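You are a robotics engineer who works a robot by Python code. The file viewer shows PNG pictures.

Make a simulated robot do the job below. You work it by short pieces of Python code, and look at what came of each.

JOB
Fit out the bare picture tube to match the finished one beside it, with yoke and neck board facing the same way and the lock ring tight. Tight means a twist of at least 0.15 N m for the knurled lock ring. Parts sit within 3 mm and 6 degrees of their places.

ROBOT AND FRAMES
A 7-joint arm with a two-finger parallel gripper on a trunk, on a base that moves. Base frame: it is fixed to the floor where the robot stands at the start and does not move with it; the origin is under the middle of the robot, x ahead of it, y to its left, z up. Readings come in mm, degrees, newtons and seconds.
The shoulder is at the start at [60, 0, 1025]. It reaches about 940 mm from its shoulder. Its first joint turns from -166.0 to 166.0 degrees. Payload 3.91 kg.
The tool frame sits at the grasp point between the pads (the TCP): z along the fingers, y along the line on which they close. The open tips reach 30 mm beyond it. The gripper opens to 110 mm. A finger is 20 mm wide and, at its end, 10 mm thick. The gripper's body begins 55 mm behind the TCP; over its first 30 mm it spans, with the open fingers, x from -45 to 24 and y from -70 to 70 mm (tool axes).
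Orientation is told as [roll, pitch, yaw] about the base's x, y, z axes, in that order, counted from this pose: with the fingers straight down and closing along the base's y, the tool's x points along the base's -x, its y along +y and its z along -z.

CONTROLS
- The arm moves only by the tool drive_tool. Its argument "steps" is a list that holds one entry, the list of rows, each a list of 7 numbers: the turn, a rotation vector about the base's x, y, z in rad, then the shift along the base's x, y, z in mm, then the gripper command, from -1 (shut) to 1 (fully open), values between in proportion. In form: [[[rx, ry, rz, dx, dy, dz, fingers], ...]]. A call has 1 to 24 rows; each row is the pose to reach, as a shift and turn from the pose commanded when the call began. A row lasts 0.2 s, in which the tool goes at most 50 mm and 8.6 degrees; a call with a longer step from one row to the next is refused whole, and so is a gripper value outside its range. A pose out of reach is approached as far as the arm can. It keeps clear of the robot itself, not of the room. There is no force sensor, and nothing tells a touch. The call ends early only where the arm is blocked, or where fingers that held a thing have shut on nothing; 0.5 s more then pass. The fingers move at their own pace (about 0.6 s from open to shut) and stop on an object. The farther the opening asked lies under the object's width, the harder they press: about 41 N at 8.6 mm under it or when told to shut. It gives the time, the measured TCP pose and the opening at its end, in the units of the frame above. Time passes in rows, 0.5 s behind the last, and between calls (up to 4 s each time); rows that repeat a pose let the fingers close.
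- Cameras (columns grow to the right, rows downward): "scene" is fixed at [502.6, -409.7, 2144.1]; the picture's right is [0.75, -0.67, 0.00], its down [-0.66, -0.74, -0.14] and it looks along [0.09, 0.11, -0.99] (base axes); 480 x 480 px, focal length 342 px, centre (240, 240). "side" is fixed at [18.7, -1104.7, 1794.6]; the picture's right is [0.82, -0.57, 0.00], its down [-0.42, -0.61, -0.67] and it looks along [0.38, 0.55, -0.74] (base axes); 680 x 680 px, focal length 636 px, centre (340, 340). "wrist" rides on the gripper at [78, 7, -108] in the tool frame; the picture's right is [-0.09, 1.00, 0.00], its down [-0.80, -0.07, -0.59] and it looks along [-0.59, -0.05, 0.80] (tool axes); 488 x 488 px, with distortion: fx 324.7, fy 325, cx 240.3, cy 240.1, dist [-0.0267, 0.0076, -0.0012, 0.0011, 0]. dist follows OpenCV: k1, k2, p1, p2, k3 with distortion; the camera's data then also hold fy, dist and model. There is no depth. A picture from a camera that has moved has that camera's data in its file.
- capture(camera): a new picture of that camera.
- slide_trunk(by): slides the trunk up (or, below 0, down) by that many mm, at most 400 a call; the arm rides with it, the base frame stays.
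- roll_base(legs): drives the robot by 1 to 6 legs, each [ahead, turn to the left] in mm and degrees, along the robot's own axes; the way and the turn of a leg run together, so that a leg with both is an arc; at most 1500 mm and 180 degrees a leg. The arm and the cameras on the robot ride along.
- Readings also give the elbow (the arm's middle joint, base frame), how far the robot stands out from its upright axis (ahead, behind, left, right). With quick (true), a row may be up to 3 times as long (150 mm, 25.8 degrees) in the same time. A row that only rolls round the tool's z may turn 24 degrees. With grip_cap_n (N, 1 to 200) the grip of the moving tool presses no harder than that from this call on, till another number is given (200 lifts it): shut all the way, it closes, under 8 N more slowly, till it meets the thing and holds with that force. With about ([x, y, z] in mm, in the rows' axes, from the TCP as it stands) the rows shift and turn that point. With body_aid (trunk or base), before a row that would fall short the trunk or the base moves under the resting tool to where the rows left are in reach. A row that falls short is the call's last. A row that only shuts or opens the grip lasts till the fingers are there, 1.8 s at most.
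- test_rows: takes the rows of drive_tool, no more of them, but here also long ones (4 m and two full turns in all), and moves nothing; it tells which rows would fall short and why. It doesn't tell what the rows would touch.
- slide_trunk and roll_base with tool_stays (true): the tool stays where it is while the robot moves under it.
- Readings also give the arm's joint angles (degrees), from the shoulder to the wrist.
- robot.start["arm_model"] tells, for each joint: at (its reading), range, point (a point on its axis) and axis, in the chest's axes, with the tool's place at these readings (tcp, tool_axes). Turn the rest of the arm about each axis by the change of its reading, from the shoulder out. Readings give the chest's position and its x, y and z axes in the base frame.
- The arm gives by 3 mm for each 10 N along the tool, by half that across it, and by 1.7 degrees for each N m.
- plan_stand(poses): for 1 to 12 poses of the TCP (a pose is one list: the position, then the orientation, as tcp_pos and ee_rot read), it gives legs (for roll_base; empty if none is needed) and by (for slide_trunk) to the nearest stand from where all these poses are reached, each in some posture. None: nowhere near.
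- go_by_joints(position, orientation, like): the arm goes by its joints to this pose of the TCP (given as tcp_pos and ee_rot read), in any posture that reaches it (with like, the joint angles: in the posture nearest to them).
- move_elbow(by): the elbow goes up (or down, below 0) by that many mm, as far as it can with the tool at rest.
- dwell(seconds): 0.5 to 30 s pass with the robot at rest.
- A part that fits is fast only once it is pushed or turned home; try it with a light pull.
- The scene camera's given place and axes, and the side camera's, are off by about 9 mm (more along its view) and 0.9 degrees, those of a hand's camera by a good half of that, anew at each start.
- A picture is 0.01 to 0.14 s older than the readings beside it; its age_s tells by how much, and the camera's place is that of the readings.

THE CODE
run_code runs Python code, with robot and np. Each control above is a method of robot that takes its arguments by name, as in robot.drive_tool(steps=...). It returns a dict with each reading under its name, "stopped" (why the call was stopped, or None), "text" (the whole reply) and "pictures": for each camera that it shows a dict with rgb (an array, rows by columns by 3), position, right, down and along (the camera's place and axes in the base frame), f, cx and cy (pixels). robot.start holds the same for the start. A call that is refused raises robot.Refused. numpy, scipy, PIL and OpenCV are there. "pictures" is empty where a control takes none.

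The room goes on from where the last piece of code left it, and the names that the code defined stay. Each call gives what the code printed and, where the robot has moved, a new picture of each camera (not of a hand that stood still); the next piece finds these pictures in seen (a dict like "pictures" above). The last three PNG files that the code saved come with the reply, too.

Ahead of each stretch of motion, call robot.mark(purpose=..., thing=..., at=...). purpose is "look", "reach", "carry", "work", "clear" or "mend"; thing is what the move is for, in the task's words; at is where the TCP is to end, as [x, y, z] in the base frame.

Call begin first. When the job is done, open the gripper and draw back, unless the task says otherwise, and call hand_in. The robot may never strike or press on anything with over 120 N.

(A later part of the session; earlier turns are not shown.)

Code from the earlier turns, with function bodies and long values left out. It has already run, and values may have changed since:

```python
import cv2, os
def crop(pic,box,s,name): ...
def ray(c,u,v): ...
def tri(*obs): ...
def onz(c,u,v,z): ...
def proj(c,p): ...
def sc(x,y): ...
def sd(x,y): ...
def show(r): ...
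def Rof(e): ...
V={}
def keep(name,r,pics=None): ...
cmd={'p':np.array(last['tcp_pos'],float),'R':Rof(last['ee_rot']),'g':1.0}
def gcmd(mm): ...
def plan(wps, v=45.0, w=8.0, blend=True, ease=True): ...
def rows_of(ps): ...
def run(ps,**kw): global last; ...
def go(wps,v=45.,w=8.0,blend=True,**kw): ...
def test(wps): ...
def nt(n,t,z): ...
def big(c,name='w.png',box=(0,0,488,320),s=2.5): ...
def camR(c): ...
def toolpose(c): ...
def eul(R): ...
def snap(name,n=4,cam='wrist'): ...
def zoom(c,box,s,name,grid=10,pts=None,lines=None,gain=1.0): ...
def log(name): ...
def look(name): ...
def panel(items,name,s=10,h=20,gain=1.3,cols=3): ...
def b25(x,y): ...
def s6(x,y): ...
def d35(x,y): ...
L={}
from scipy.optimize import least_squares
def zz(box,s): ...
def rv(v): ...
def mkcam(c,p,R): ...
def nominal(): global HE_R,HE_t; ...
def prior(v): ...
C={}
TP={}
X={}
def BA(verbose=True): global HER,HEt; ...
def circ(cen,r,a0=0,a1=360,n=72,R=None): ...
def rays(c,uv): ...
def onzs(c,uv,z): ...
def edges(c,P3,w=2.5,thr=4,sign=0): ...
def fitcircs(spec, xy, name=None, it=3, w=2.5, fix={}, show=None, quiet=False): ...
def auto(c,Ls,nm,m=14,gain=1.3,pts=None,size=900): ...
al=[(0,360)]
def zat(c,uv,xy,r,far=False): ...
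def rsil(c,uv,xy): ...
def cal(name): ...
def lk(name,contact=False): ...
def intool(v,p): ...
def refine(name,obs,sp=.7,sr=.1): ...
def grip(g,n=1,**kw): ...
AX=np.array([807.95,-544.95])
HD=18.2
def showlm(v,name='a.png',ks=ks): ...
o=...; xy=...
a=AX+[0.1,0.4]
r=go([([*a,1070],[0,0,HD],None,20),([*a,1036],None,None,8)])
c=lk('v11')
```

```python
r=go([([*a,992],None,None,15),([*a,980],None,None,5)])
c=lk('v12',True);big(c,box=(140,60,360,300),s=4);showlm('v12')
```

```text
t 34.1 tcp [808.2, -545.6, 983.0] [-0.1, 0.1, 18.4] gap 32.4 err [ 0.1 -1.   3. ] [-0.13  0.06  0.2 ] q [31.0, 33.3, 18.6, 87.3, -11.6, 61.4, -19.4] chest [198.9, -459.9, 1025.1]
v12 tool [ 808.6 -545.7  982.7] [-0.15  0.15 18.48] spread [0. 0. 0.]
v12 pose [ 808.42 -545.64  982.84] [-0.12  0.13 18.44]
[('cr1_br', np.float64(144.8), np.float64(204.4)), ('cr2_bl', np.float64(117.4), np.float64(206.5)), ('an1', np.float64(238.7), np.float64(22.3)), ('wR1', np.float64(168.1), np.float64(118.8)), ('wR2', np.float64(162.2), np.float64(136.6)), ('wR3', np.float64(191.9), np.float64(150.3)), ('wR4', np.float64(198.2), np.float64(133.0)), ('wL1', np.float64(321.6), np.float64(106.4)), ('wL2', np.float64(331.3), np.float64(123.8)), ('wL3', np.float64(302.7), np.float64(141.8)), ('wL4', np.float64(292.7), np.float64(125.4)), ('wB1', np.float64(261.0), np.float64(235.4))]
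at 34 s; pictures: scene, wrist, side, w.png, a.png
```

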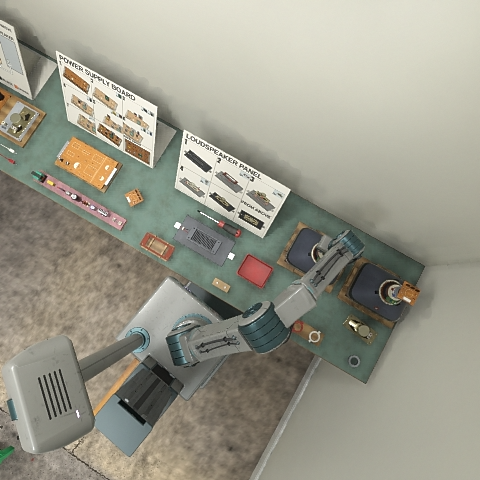

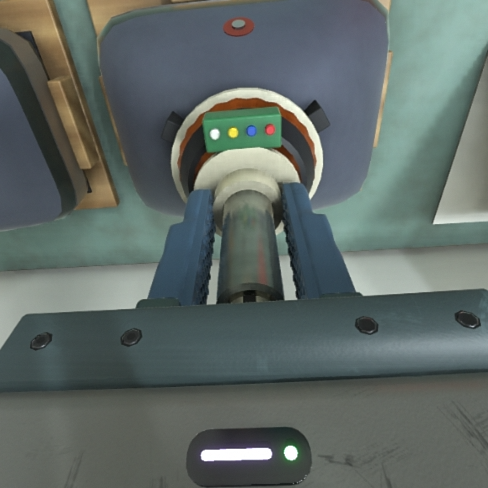

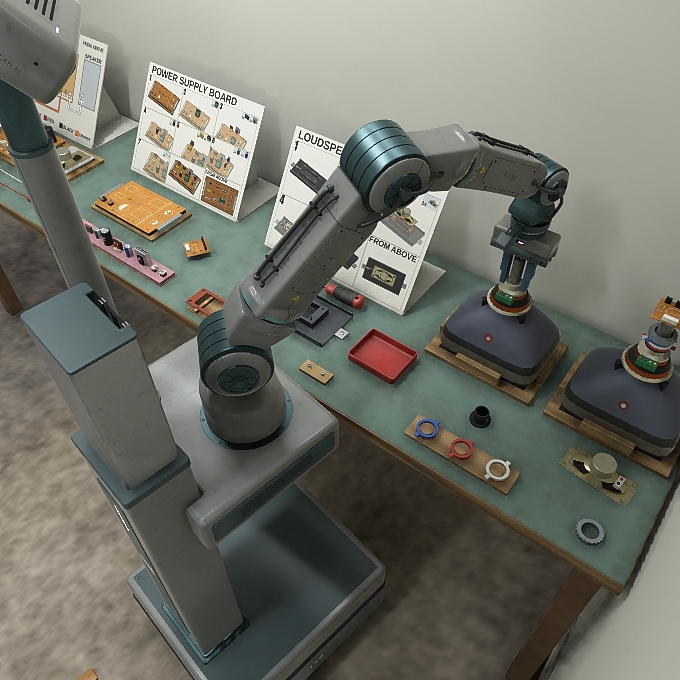

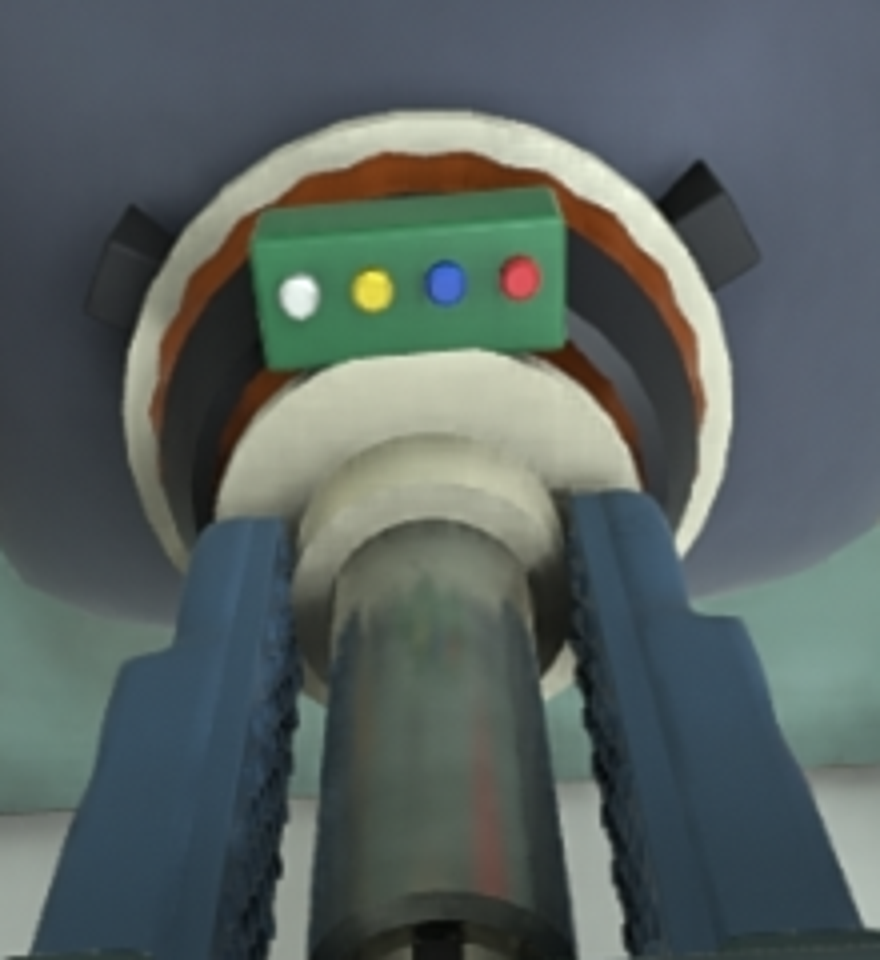

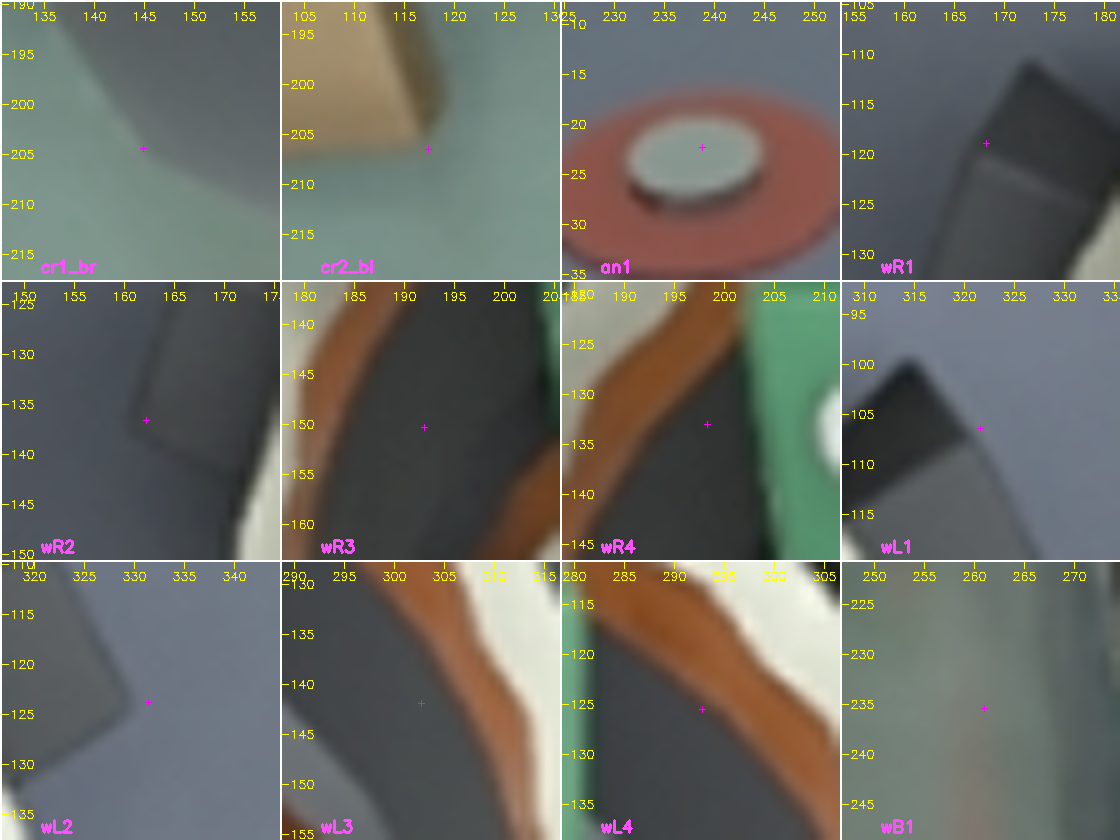

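```python
for k,uv in {'cr2_bl':(116.7,206.3),'an1':(238,23.1),'wR1':(167.1,119.8),'wR2':(161.2,137.6),'wL1':(320.5,107.3),'wL2':(330,125)}.items(): L[k]['v12']=uv
def fixed(n):
    d=dict(C['S' if n=='scene' else 'D']);d['rgb']=snap('tmp',cam=n)['rgb'];return d
sl=tri((C['D'],481.6,410.6),(C['S'],*s6(278,567)),(C['v0'],320,292));print(sl, onz(C['D'],479.8,418,762))
sl=sl[0]
robot.mark(purpose='clear',thing='yoke',at=[808,-545,1075])
grip(gcmd(52))
r=go([([*a,1076],None,gcmd(52),30)])
c=lk('v13');showlm('v13','a.png')
robot.mark(purpose='reach',thing='black ring sleeve',at=[sl[0],sl[1],808])
r=go([([735,-590,1075],None,None,35),([sl[0]-25,sl[1]-25,960],[0,0,HD],None,42),([sl[0]-30,sl[1]-25,915],[0,0,HD],None,30)])
c=lk('v14');big(c)
```

```text
(array([ 652.8, -657.7,  786.4]), [1.3, 1.7, 0.4]) [ 653.86370187 -658.88246497  762.        ]
t 34.7 tcp [808.6, -545.1, 978.6] [-0.1, 0.1, 18.4] gap 52.3 err [ 0.5 -0.5 -1.4] [-0.13  0.06  0.2 ] q [31.0, 33.5, 18.6, 87.6, -11.7, 60.9, -19.4] chest [199.1, -459.9, 1024.8]
t 36.2 tcp [807.9, -543.4, 1074.9] [-0.2, 0.2, 18.5] gap 52.3 err [-0.2  1.2 -1.1] [-0.25  0.13  0.3 ] q [30.8, 28.9, 19.1, 78.5, -9.6, 74.2, -21.1] chest [199.2, -459.9, 1024.9]
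v13 tool [ 808.7 -543.8 1075. ] [-0.12  0.18 18.56] spread [0. 0. 0.]
v13 pose [ 808.27 -543.8  1075.18] [-0.13  0.15 18.46]
[('cr1_br', np.float64(159.8), np.float64(170.1)), ('cr2_bl', np.float64(136.8), np.float64(172.0)), ('sign_br', np.float64(440.2), np.float64(30.8)), ('an1', np.float64(237.5), np.float64(16.8)), ('wR1', np.float64(187.7), np.float64(84.3)), ('wR2', np.float64(183.0), np.float64(97.7)), ('wR3', np.float64(203.9), np.float64(108.2)), ('wR4', np.float64(208.7), np.float64(94.9)), ('wL1', np.float64(295.3), np.float64(75.1)), ('wL2', np.float64(302.6), np.float64(87.9)), ('wL3', np.float64(282.8), np.float64(101.5)), ('wL4', np.float64(275.5), np.float64(89.2)), ('wB1', np.float64(254.2), np.float64(176.9))]
t 38.7 tcp [623.1, -682.0, 913.1] [-0.2, 0.2, 18.5] gap 52.3 err [ 0.3  0.7 -1.9] [-0.25  0.13  0.3 ] q [52.7, 22.5, 14.0, 118.2, -8.4, 40.2, -43.2] chest [199.0, -459.9, 1025.4]
v14 tool [ 622.2 -681.8  914.3] [-0.17  0.21 18.45] spread [0. 0. 0.]
v14 pose [ 622.7  -682.05  913.96] [-0.15  0.16 18.42]
at 39 s; pictures: scene, wrist, side, a.png, w.png
```

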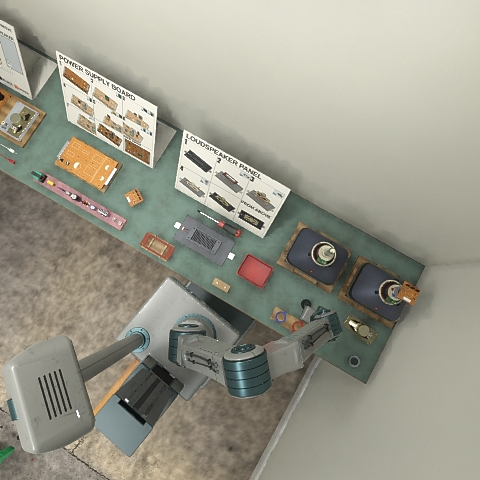

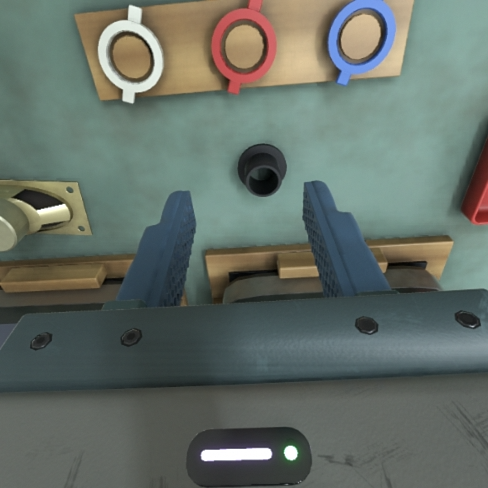

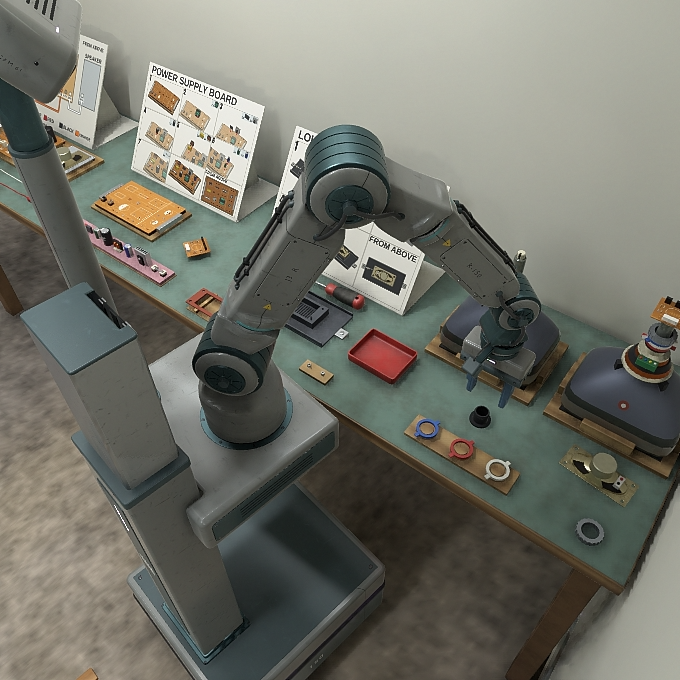

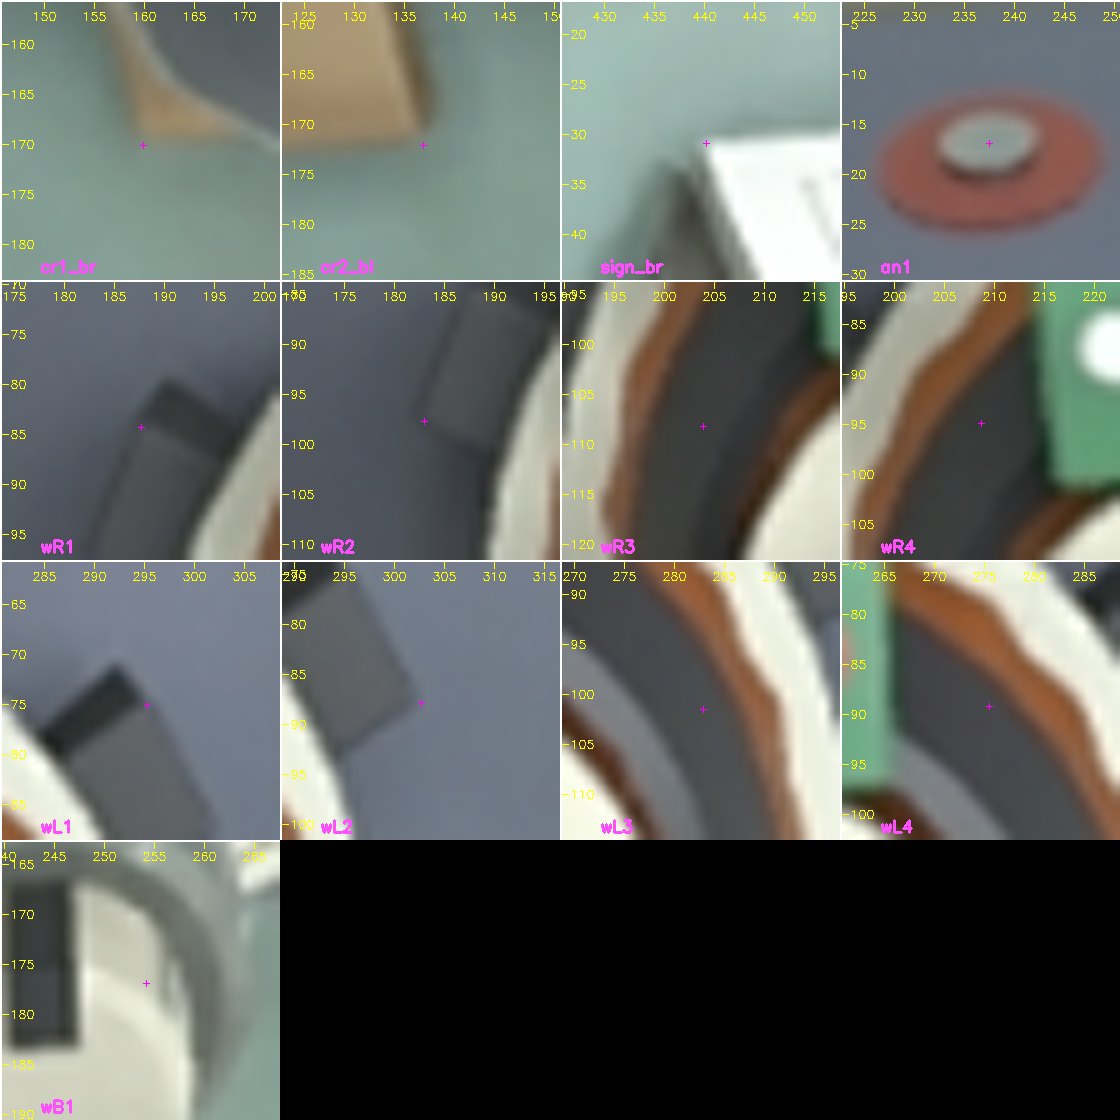

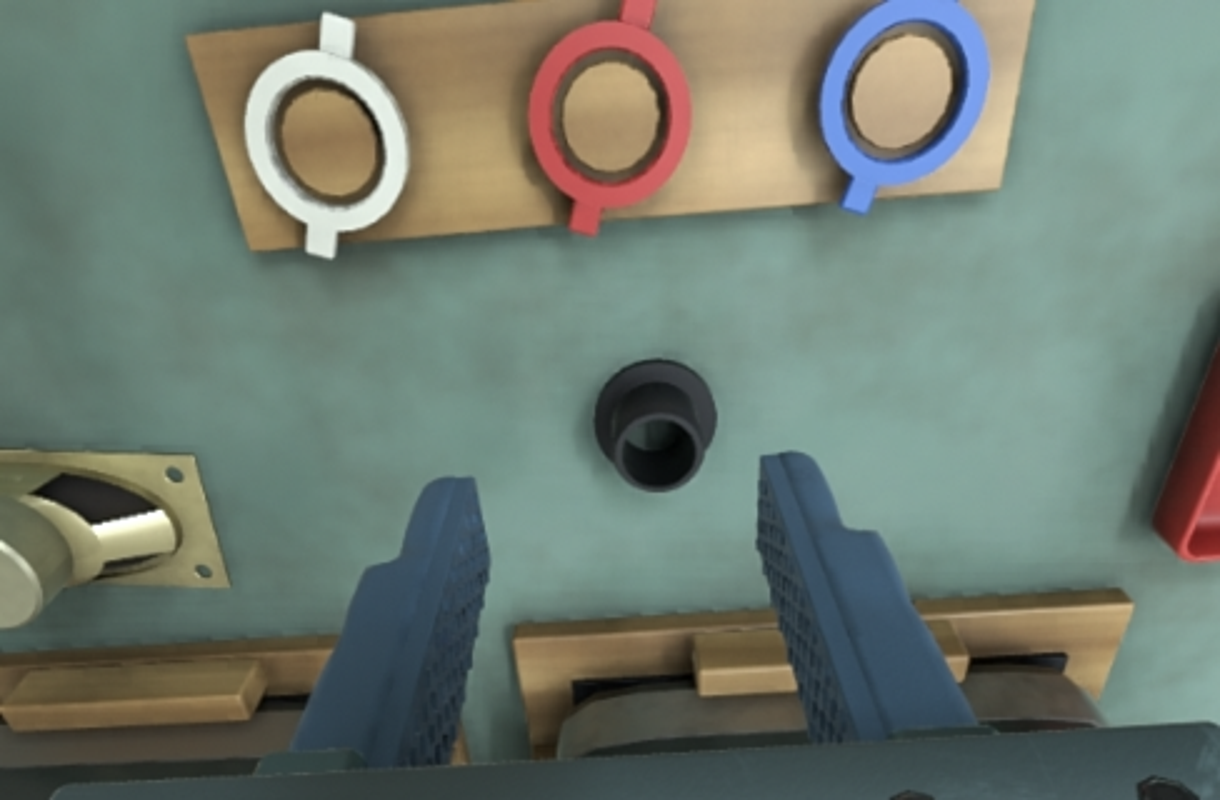

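```python
for k,uv in {'cr1_br':(159.2,169.7),'cr2_bl':(136.4,171.7),'sign_br':(440,30.7),'an1':(237.3,16.5),'wR1':(187.4,83.9),'wR2':(182.6,97.4),'wL1':(295,74.8),'wL2':(302.4,87.6)}.items(): L[k]['v13']=uv
c=C['v14'];g=onz(c,*b25(659,453),789);print(g,onz(c,*b25(656,420),762))
sxy,so=fitcircs({'in':(789,11.8,{'v14':al}),'out':(789,14.3,{'v14':[(-60,90)]}),'fl':(762,21.3,{'v14':[(70,115),(280,330)]})},g[:2],w=1.6,fix={'fl':'z'},show={'v14':'a.png'})
r=go([([*sxy,832],[0,0,HD],gcmd(48),30)])
c=lk('v15')
zoom(c,(195,130,295,230),9,'b.png',gain=2.2)
```

```text
[ 652.54433406 -660.21350479  789.        ] [ 653.22353528 -659.589075    762.        ]
axis [ 654.36 -659.69] {'in': (785.66, 11.69), 'out': (783.2, 14.98), 'fl': (762.0, 20.89)} med res 0.08 n 105
t 40.0 tcp [653.8, -659.5, 830.3] [0.0, 0.1, 18.3] gap 49.3 err [-0.6  0.2 -1.7] [-0.03  0.09  0.1 ] q [45.2, 34.0, 10.7, 117.0, -12.2, 30.1, -35.5] chest [199.3, -460.0, 1025.4]
v15 tool [ 654.4 -660.3  829.4] [-0.11  0.16 18.45] spread [0. 0. 0.]
v15 pose [ 654.15 -659.88  830.27] [-0.04  0.1  18.34]
at 40 s; pictures: scene, wrist, side, a.png, b.png
```

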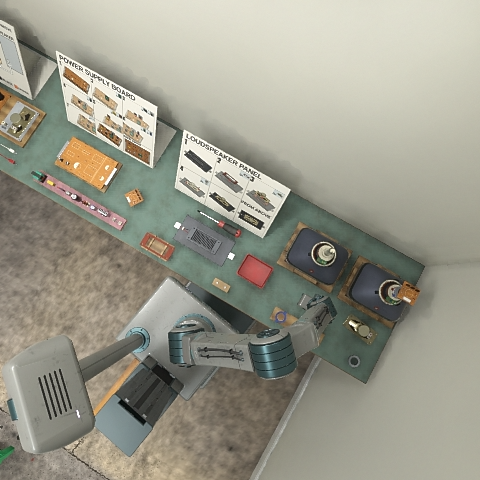

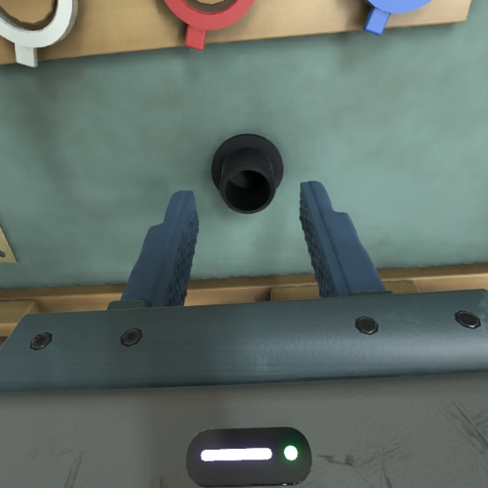

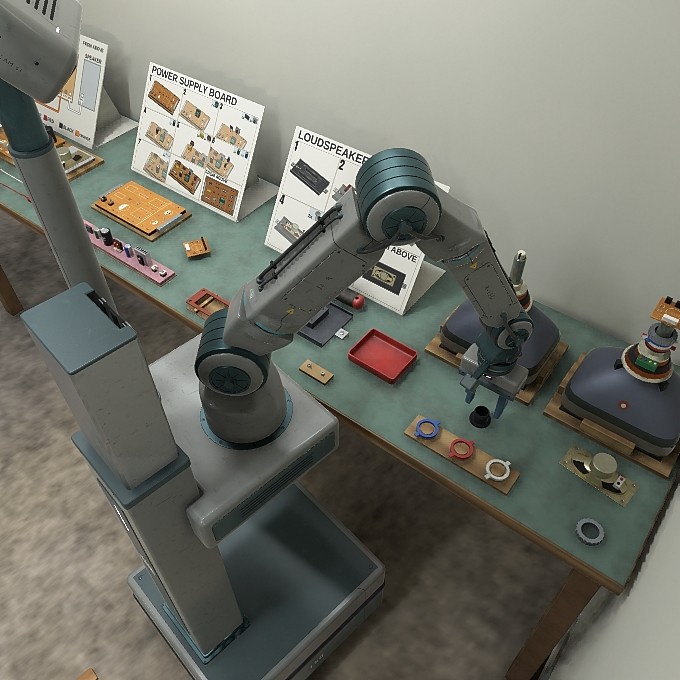

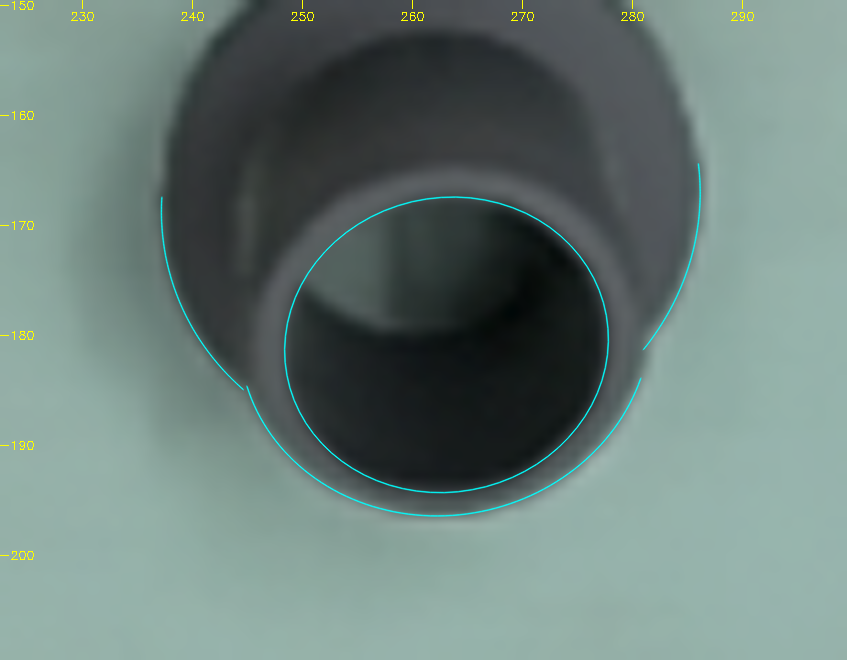

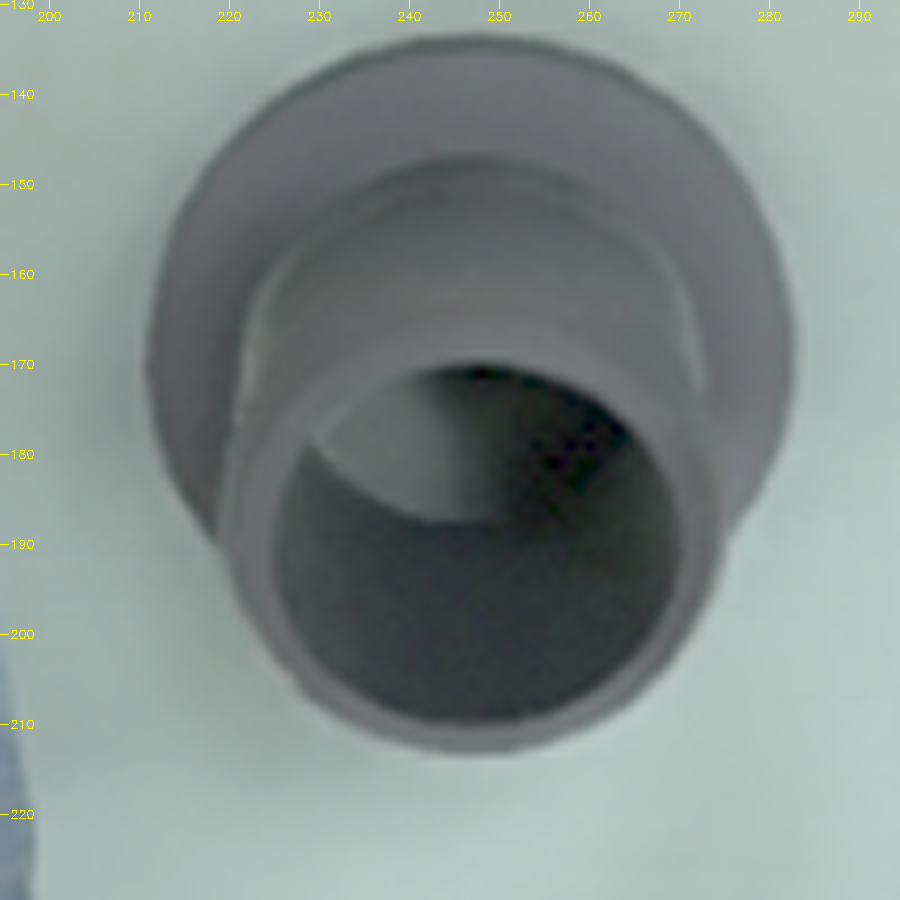

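```python
L['cr1_fl']['v14']=b25(1135,602)
L['cr1_fr']={'v14':b25(513,639),'D':d35(451,607)}
L['rk_bl']={'v14':b25(1000,191),'v15':(466,21.5),'D':(419,413.7)}
L['rk_br']={'v14':b25(250,252),'D':(519.5,473)}
L['rk_fr']={'v14':b25(187,37),'D':d35(375,923)}
L['spk1']={'v14':b25(230,587),'v15':(16,263)}
L['tw1']={'v14':b25(305,253),'v15':(16,63)};L['tw2']={'v14':b25(332,260),'v15':(35,67.5)}
L['tr1']={'v14':b25(569,231),'v15':(185,46.5)};L['tr2']={'v14':b25(597,237),'v15':(203.5,51)}
L['tb1']={'v14':b25(842,208),'v15':(365.5,31)};L['tb2']={'v14':b25(867,215),'v15':(382,35.5)}
it=[(V[v],*uv,k+' '+v) for k,o in L.items() for v,uv in o.items() if v in('v14','v15') or k in('cr1_fr','rk_bl','rk_br','rk_fr')]
print(len(it));panel(it[:12],'a.png',s=10,h=14,cols=4);panel(it[12:],'b.png',s=10,h=14,cols=4)
```

```text
24
at 40 s; pictures: a.png, b.png
```

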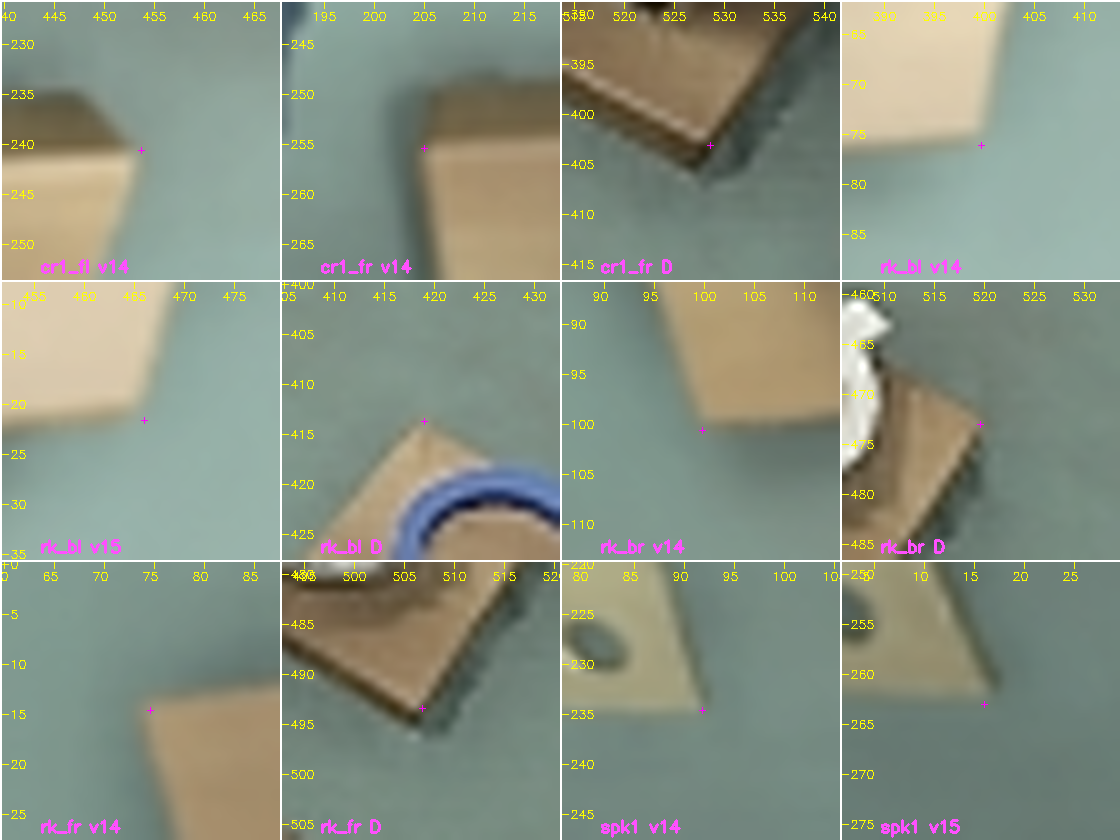

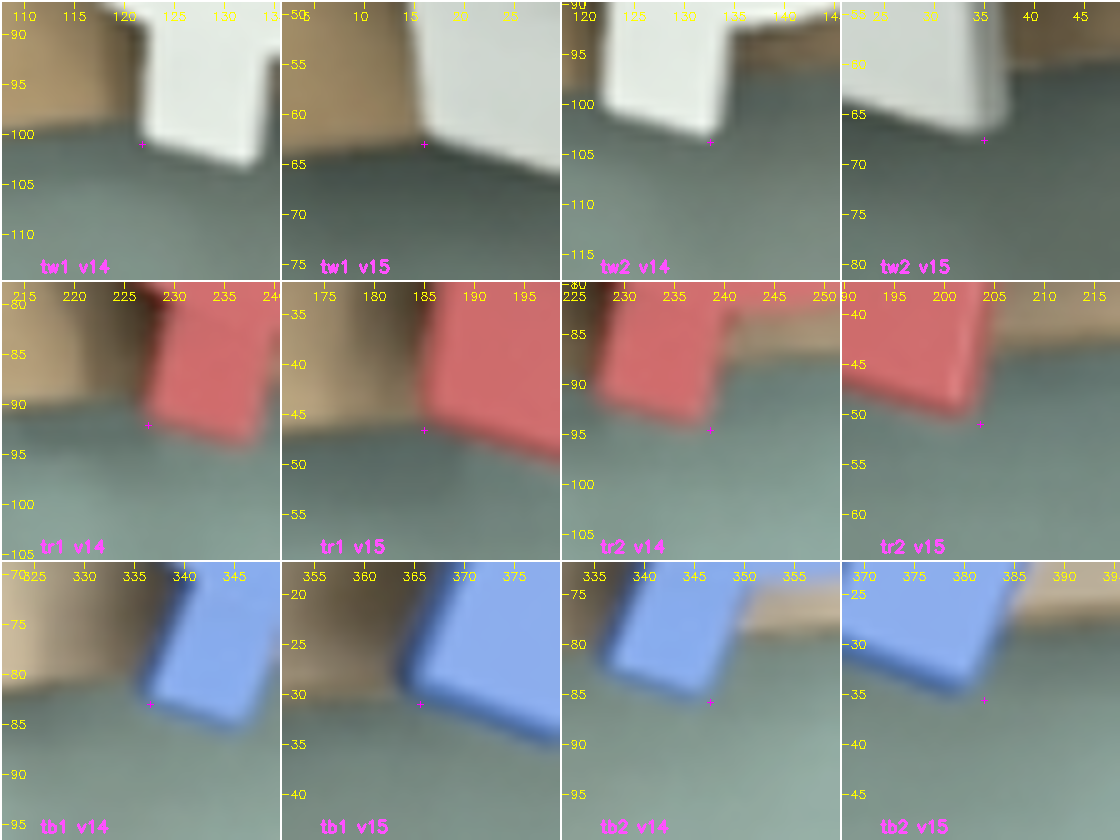

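```python
L['cr1_fl']['v14']=(453.2,240.5);L['cr1_fr']={'v14':(204.6,255.5),'D':(528.2,403)}
L['rk_bl']={'v14':(399.6,75.5),'v15':(465.6,21),'D':(419,413.4)};L['rk_br']={'v14':(99.7,100.7),'D':(519.8,472.5)};L['rk_fr']={'v14':(73.5,14.1),'D':(506.5,493.6)}
L['spk1']={'v14':(91.8,234.9),'v15':(16.6,262.5)}
L['tw1']={'v14':(121.6,100.7),'v15':(15.8,62.3)};L['tw2']={'v14':(133.2,103.8),'v15':(34.6,67.3)}
L['tr1']={'v14':(226.8,91.7),'v15':(184,46.2)};L['tr2']={'v14':(238.2,95),'v15':(203,51.2)}
L['tb1']={'v14':(335.8,82.7),'v15':(364,30)};L['tb2']={'v14':(346.1,86),'v15':(380.8,35.3)}
BA(False);print(X['ntop'],X['tw1'],X['tr1'],X['tb1'],X['rk_bl'],X['spk1'])
nxy,no=fitcircs({'cone':(909,31,{'v3':[(40,330)],'v2':[(140,320)]}),'sh':(1019.5,11.2,{'v3':[(130,280)],'v2':[(170,310)],'v13':[(130,270)]}),'top':(1031.7,7,{'v3':[(-60,90)],'v2':[(0,120)],'v13':[(-60,90)]})},AX,w=2)
sxy,so=fitcircs({'in':(787,11.8,{'v14':al,'v15':al}),'base':(762,14.5,{'v14':[(150,250)],'v15':[(150,250)]}),'bot':(759,11.8,{'v14':[(-40,20)],'v15':[(-40,20)]}),'fl':(762,21,{'v14':[(70,115),(280,330)],'v15':[(70,115),(280,330)]})},[653.8,-659.7],w=2.2,show={'v15':'a.png'})
RG={}
for n,uv in [('white',b25(326,140)),('red',b25(610,114)),('blue',b25(905,88))]:
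    g=onz(C['v14'],*uv,781)
    RG[n]=fitcircs({'out':(781,21.3,{'v14':[(25,150),(210,345)]}),'in':(781,15,{'v14':al})},g[:2],w=2,fix={'out':'z','in':'z'})[0]
zoom(C['v14'],(200,0,290,100),10,'b.png')
```

```text
cost 32.328484054871744 166 HE d [ 2.88 -2.59  0.24  0.08  0.06 -0.26] sd [0.41 0.29 0.94 0.09 0.09 0.07] HEt [  79.33    3.54 -107.35] fing [ 0.52 -0.17  0.57] fres [-0.5  0.2  0.  -0.5  0.1 -0.8  0.   1.3  0.7  0.6  0.2 -0.7 -0.6  0.1  0.1 -0. ]
[ 808.46348484 -544.46754258 1031.44400995] [ 620.49488748 -772.46896567  779.41148684] [ 597.58347769 -701.23402376  779.42533724] [ 574.29401862 -629.3172493   777.88791014] [ 560.17835592 -583.91282189  767.31744678] [ 760.83602687 -803.00810211  762.17695645]
axis [ 808.02 -544.85] {'cone': (909.07, 30.87), 'sh': (1019.59, 11.43), 'top': (1031.74, 6.78)} med res 0.15 n 259
axis [ 652.4  -659.75] {'in': (789.93, 11.5), 'base': (766.19, 14.29), 'bot': (763.04, 11.86), 'fl': (766.65, 20.48)} med res 0.04 n 224
axis [ 591.51 -767.37] {'out': (781.0, 21.03), 'in': (781.0, 15.27)} med res 0.15 n 126
axis [ 568.48 -696.36] {'out': (781.0, 20.9), 'in': (781.0, 15.68)} med res 0.1 n 128
axis [ 545.35 -625.29] {'out': (781.0, 20.93), 'in': (781.0, 15.76)} med res 0.1 n 127
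at 40 s; pictures: a.png, b.png
```

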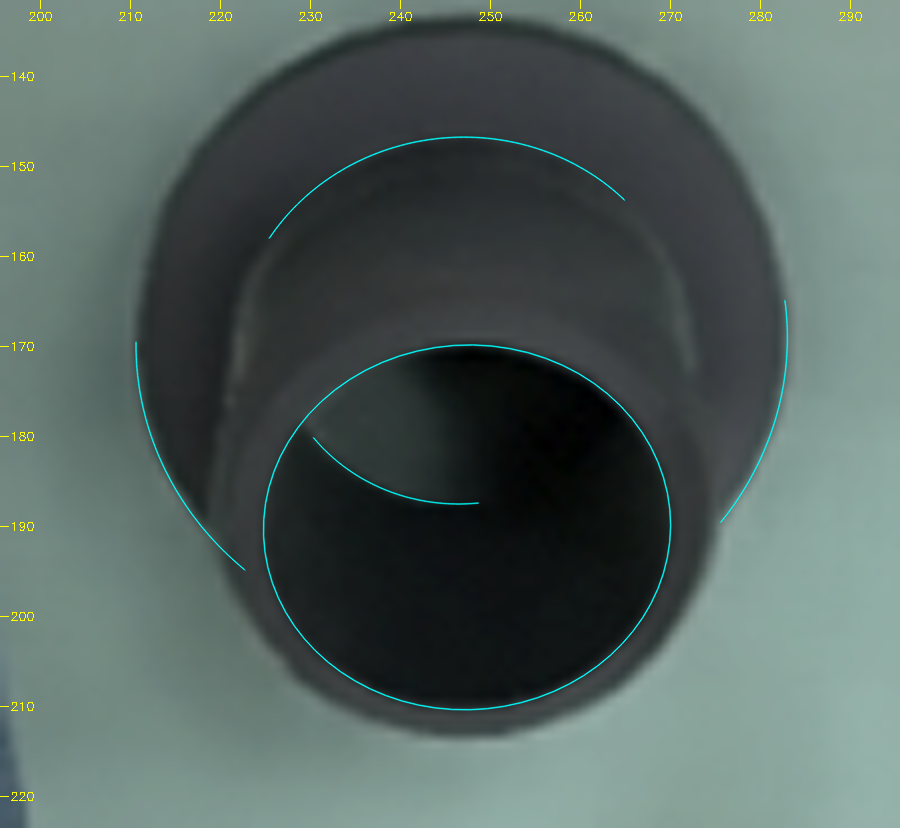

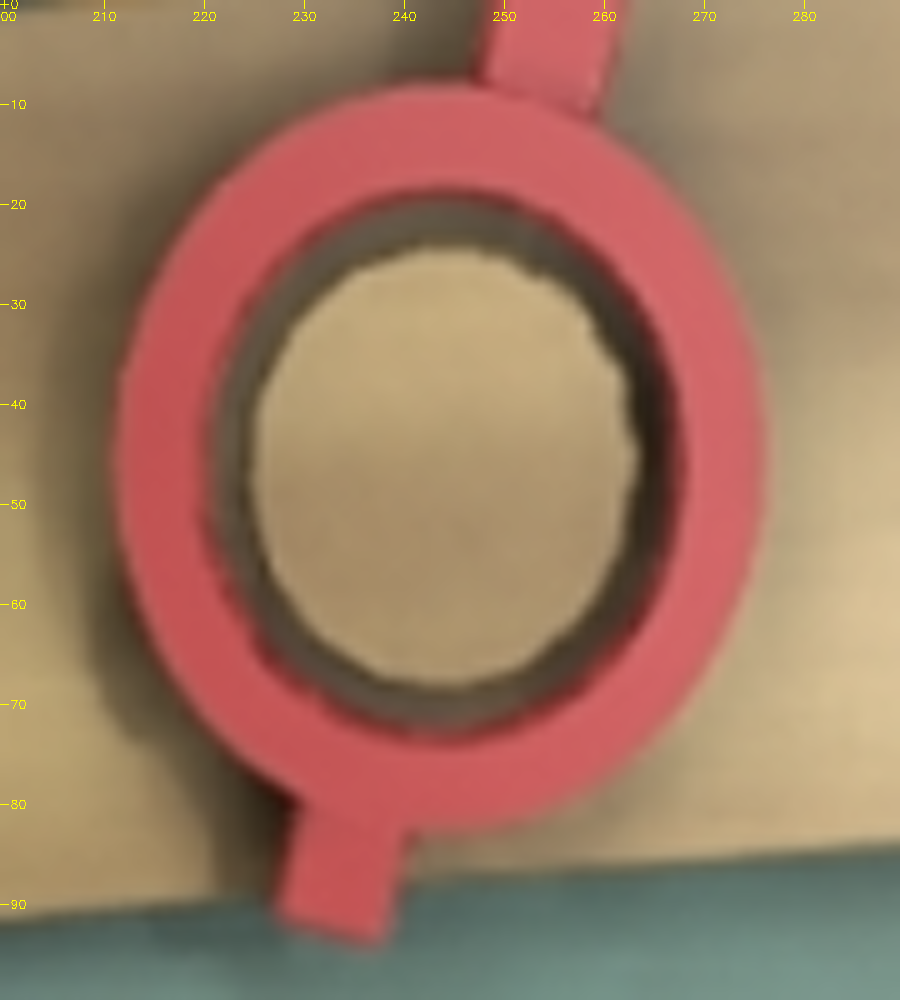

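```python
r=go([([653.2,-659.5,803.5],None,gcmd(48),12)])
c=lk('v16')
xy,o=fitcircs({'in':(789,11.6,{'v16':al})},[652.8,-659.7],w=2.5,fix={'in':'z'})
if abs(r['tcp_pos'][2]-802.5)<3 and np.linalg.norm(xy-[652.8,-659.7])<2 and abs(o['in'][1]-11.6)<.3:
    r=grip(-1);c=lk('v17')
    xy,o=fitcircs({'in':(789,11.6,{'v17':al}),'fl':(765,20.6,{'v17':[(125,160),(235,270)]})},xy,w=2.5,fix={'in':'z'},show={'v17':'a.png'})
    print(intool('v17',[*xy,789]))
```

```text
t 41.3 tcp [653.5, -660.7, 801.9] [0.0, 0.1, 18.3] gap 49.3 err [ 0.3 -1.2 -1.6] [-0.03  0.09  0.1 ] q [44.1, 37.6, 9.4, 117.0, -13.1, 26.5, -34.7] chest [199.2, -460.0, 1025.4]
v16 tool [ 652.8 -658.5  802.5] [ 0.06 -0.   18.46] spread [0. 0. 0.]
v16 pose [ 653.17 -659.58  802.46] [ 0.03  0.04 18.34]
axis [ 653.39 -659.27] {'in': (789.0, 12.47)} med res 0.41 n 62
at 41 s; pictures: scene, wrist, side
```

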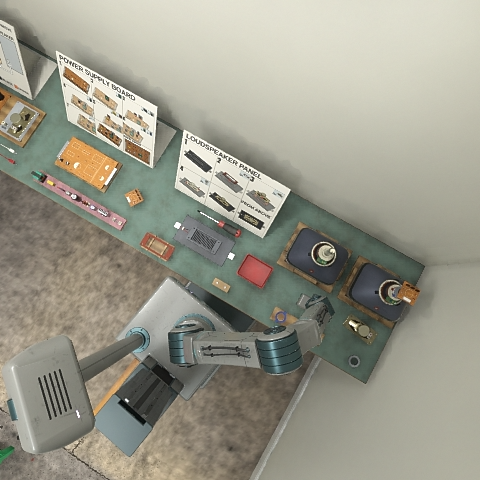

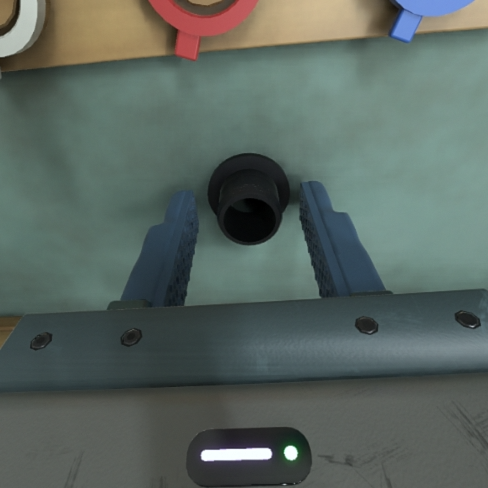

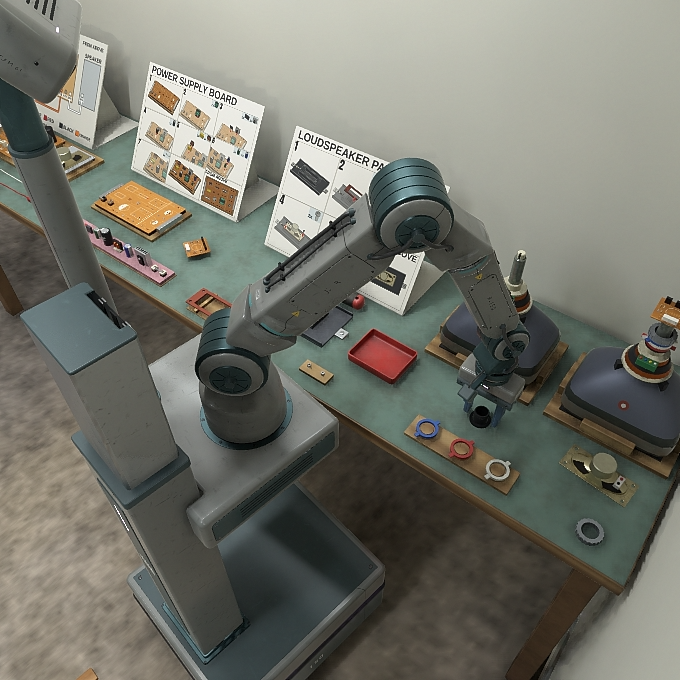

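```python
_edges=edges
def fitcircs(spec,xy,it=3,w=2.5,fix={},show=None,quiet=False,sg={}):
    ks=list(spec);x=np.r_[xy,np.ravel([spec[k][:2] for k in ks])].astype(float);x0=x.copy()
    for i in range(it):
        E=[]
        for j,k in enumerate(ks):
            for v,rs in spec[k][2].items():
                for a0,a1 in rs:
                    cen=[x[0],x[1],x[2+2*j]];P3=circ(cen,x[3+2*j],a0,a1,max(5,int((a1-a0)/5)))
                    uv=proj(C[v],P3);t=uv[1]-uv[0];out=np.sign(np.array([t[1],-t[0]])@(uv[0]-proj(C[v],cen)[0]))
                    e=edges(C[v],P3,w=w if i==0 else min(w,1.6),sign=out*sg.get(k,0),thr=2.5)
                    if len(e): E.append((j,v,e,rays(C[v],e)))
        def res(x):
            r=[]
            for j,v,e,d in E:
                o=C[v]['position'];s=(x[2+2*j]-o[2])/d[:,2];q=o[:2]+d[:,:2]*s[:,None]
                r.append((np.linalg.norm(q-x[:2],axis=1)-x[3+2*j])*C[v]['f']/s)
            for j,k in enumerate(ks):
                r.append([(x[2+2*j]-x0[2+2*j])*(1000 if 'z' in fix.get(k,'') else .01),(x[3+2*j]-x0[3+2*j])*(1000 if 'r' in fix.get(k,'') else .01)])
            return np.concatenate(r)
        s=least_squares(res,x,loss='soft_l1',f_scale=.3);x=s.x
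    out={k:(float(round(x[2+2*j],2)),float(round(x[3+2*j],2))) for j,k in enumerate(ks)};out['res']=float(np.median(np.abs(s.fun)).round(2))
    if not quiet: print('axis',x[:2].round(2),out,'n',len(s.fun))
    for v,nm in (show or {}).items():
        auto(C[v],[proj(C[v],circ([x[0],x[1],x[2+2*j]],x[3+2*j],a0,a1)) for j,k in enumerate(ks) for a0,a1 in spec[k][2].get(v,[])],nm,size=750)
    return x[:2],out
r=grip(-1);c=lk('v17')
xy,o=fitcircs({'in':(789,11.6,{'v17':al}),'fl':(765,20.6,{'v17':[(115,140),(255,280)]}),'flb':(762,20.6,{'v17':[(160,235)]})},[653,-659.6],w=2.5,fix={'in':'z','flb':'r','fl':'z'},sg={'in':1,'fl':1,'flb':1},show={'v17':'a.png'})
print(intool('v17',[*xy,789]))
```

```text
t 41.8 tcp [653.6, -660.7, 802.1] [0.0, 0.1, 18.3] gap 28.4 err [ 0.4 -1.2 -1.4] [-0.03  0.09  0.1 ] q [44.1, 37.5, 9.4, 117.0, -13.1, 26.5, -34.7] chest [199.3, -460.1, 1025.4]
v17 tool [ 653.  -658.6  802.8] [ 0.06  0.02 18.46] spread [0. 0. 0.]
v17 pose [ 653.27 -659.63  802.65] [ 0.02  0.05 18.34]
axis [ 652.75 -659.78] {'in': (789.0, 11.58), 'fl': (765.0, 20.74), 'flb': (761.31, 20.6), 'res': 0.12} n 103
[ 0.53491517  0.01539672 13.64957236]
at 42 s; pictures: scene, wrist, side, a.png
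```

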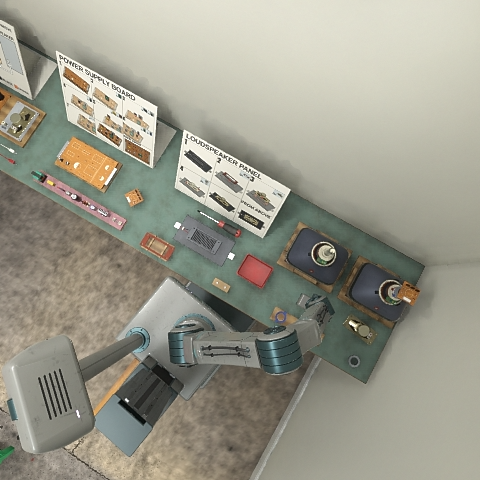

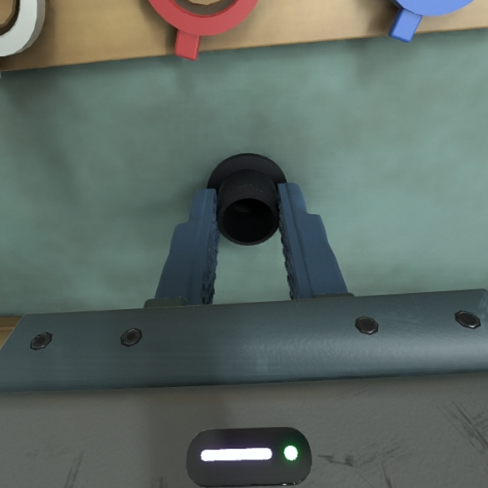

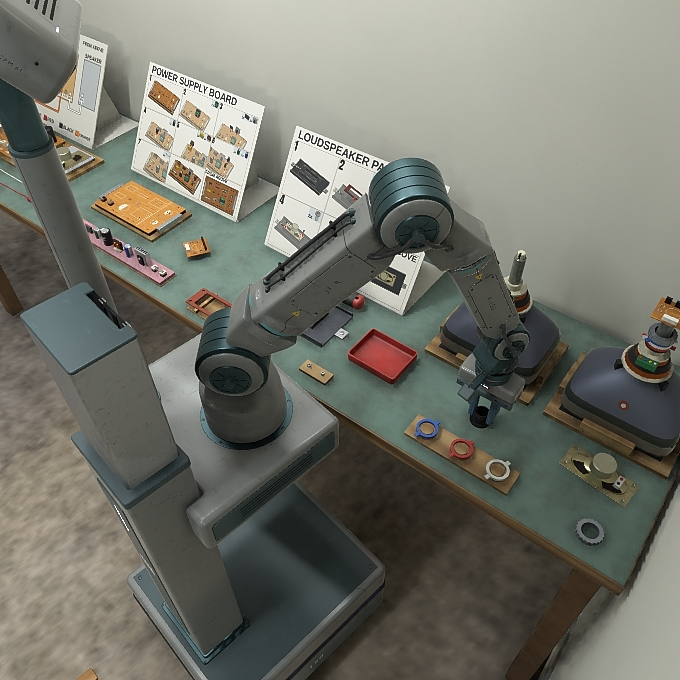

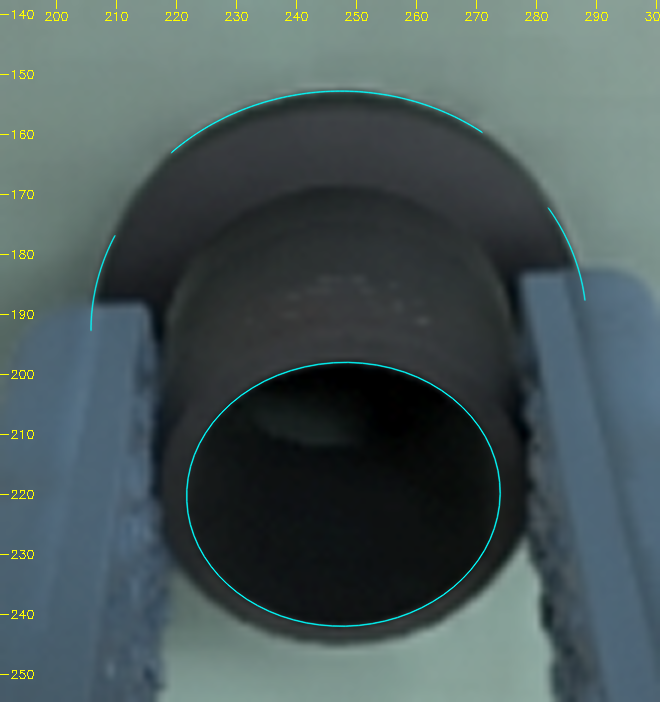

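```python
def match(k,ref,v,h=7,m=5):
    c=C[v];cr=C[ref];u0=proj(c,X[k])[0]
    if not(h+m<u0[0]<487-h-m and h+2<u0[1]<290): return None
    g=np.arange(-h,h+.01,.25);U,W=np.meshgrid(g,g);uv=np.stack([U.ravel(),W.ravel()],1)+u0
    q=proj(cr,onzs(c,uv,X[k][2]))+(np.array(L[k][ref])-proj(cr,X[k])[0] if ref in L.get(k,{}) else 0)
    T=cv2.remap(cr['rgb'].astype(np.float32),q[:,0].reshape(U.shape).astype(np.float32),q[:,1].reshape(U.shape).astype(np.float32),cv2.INTER_LINEAR,borderMode=cv2.BORDER_REPLICATE)
    g=np.arange(-h-m,h+m+.01,.25);U,W=np.meshgrid(g,g)
    I=cv2.remap(c['rgb'].astype(np.float32),(U+u0[0]).astype(np.float32),(W+u0[1]).astype(np.float32),cv2.INTER_LINEAR,borderMode=cv2.BORDER_REPLICATE)
    R=cv2.matchTemplate(I,T,cv2.TM_CCOEFF_NORMED);j,i=np.unravel_index(R.argmax(),R.shape)
    return u0+np.array([i,j])*.25-m,float(R.max())
def loc(v,ref='v13',keys=('cr1_br','cr2_bl','sign_br','an1','wR1','wL1','wL2','d0','d1','d2','d3'),thr=.9):
    obs={}
    for k in keys:
        if k not in X: continue
        m=match(k,ref,v)
        if m and m[1]>thr: obs[k]=m[0]
    print({k:(o-proj(C[v],X[k])[0]).round(1).tolist() for k,o in obs.items()})
    if len(obs)>=2: refine(v,obs)
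    return obs
# yoke pins as further landmarks
def blob(c,uv,rad=3.2):
    for i in range(4):
        u,v=int(round(uv[0])),int(round(uv[1]));h=int(rad+3);p=c['rgb'][v-h:v+h+1,u-h:u+h+1].astype(float)
        Y,Xx=np.mgrid[v-h:v+h+1,u-h:u+h+1];d=np.hypot(Xx-uv[0],Y-uv[1]);bg=np.median(p[(d>rad+1.2)&(d<rad+2.5)],0)
        w=np.linalg.norm(p-bg,axis=-1);w=np.clip(w/np.median(w[d<rad-1]),0,1)*(d<rad+2);w[w<.2]=0;uv=np.array([(w*Xx).sum(),(w*Y).sum()])/w.sum()
    return uv
hd=np.array([np.cos(np.radians(HD)),np.sin(np.radians(HD))]);lf=np.array([-hd[1],hd[0]]);AX=nxy
for i in range(4):
    g=np.r_[AX-33.9*hd+(i-1.5)*8*lf,950.3];uv=blob(C['v13'],proj(C['v13'],g)[0]);X['d%d'%i]=onz(C['v13'],*uv,950.3);print((X['d%d'%i]-g).round(2))
a=AX-0.5*hd
robot.mark(purpose='carry',thing='black ring sleeve',at=[808,-545,1004])
r=go([([653.2,-659.5,850],None,-1,25),([690,-632,1020],None,-1,44),([765,-577,1092],None,-1,40),([*a,1090],None,-1,25),([*a,1082],None,-1,10)])
c=lk('v18');loc('v18');big(c,box=(170,60,330,260),s=4)
```

```text
[-0.15 -0.12  0.  ]
[-0.18 -0.15  0.  ]
[-0.19 -0.29  0.  ]
[-0.15 -0.4   0.  ]
t 44.8 tcp [806.5, -545.4, 1080.7] [0.0, 0.1, 18.3] gap 28.4 err [-1.  -0.4 -1.3] [-0.03  0.09  0.1 ] q [31.1, 28.6, 19.3, 78.3, -9.5, 74.8, -21.3] chest [199.8, -461.3, 1025.5]
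v18 tool [ 805.5 -544.3 1081.6] [ 0.03  0.15 18.44] spread [0. 0. 0.]
v18 pose [ 806.3  -544.87 1081.32] [ 0.01  0.1  18.34]
{'cr1_br': [0.2, 0.0], 'cr2_bl': [0.2, 0.0], 'sign_br': [1.5, 0.5], 'an1': [1.2, 0.0], 'wR1': [1.0, 0.2], 'wL1': [1.2, 0.2], 'wL2': [1.5, 0.2], 'd0': [1.0, 0.2], 'd1': [1.0, 0.0], 'd2': [1.2, 0.2], 'd3': [1.2, 0.2]}
refine [ 0.15 -0.59 -0.73 -0.06 -0.02  0.08] [ 806.45 -545.46 1080.59] res 0.31
at 45 s; pictures: scene, wrist, side, w.png
```

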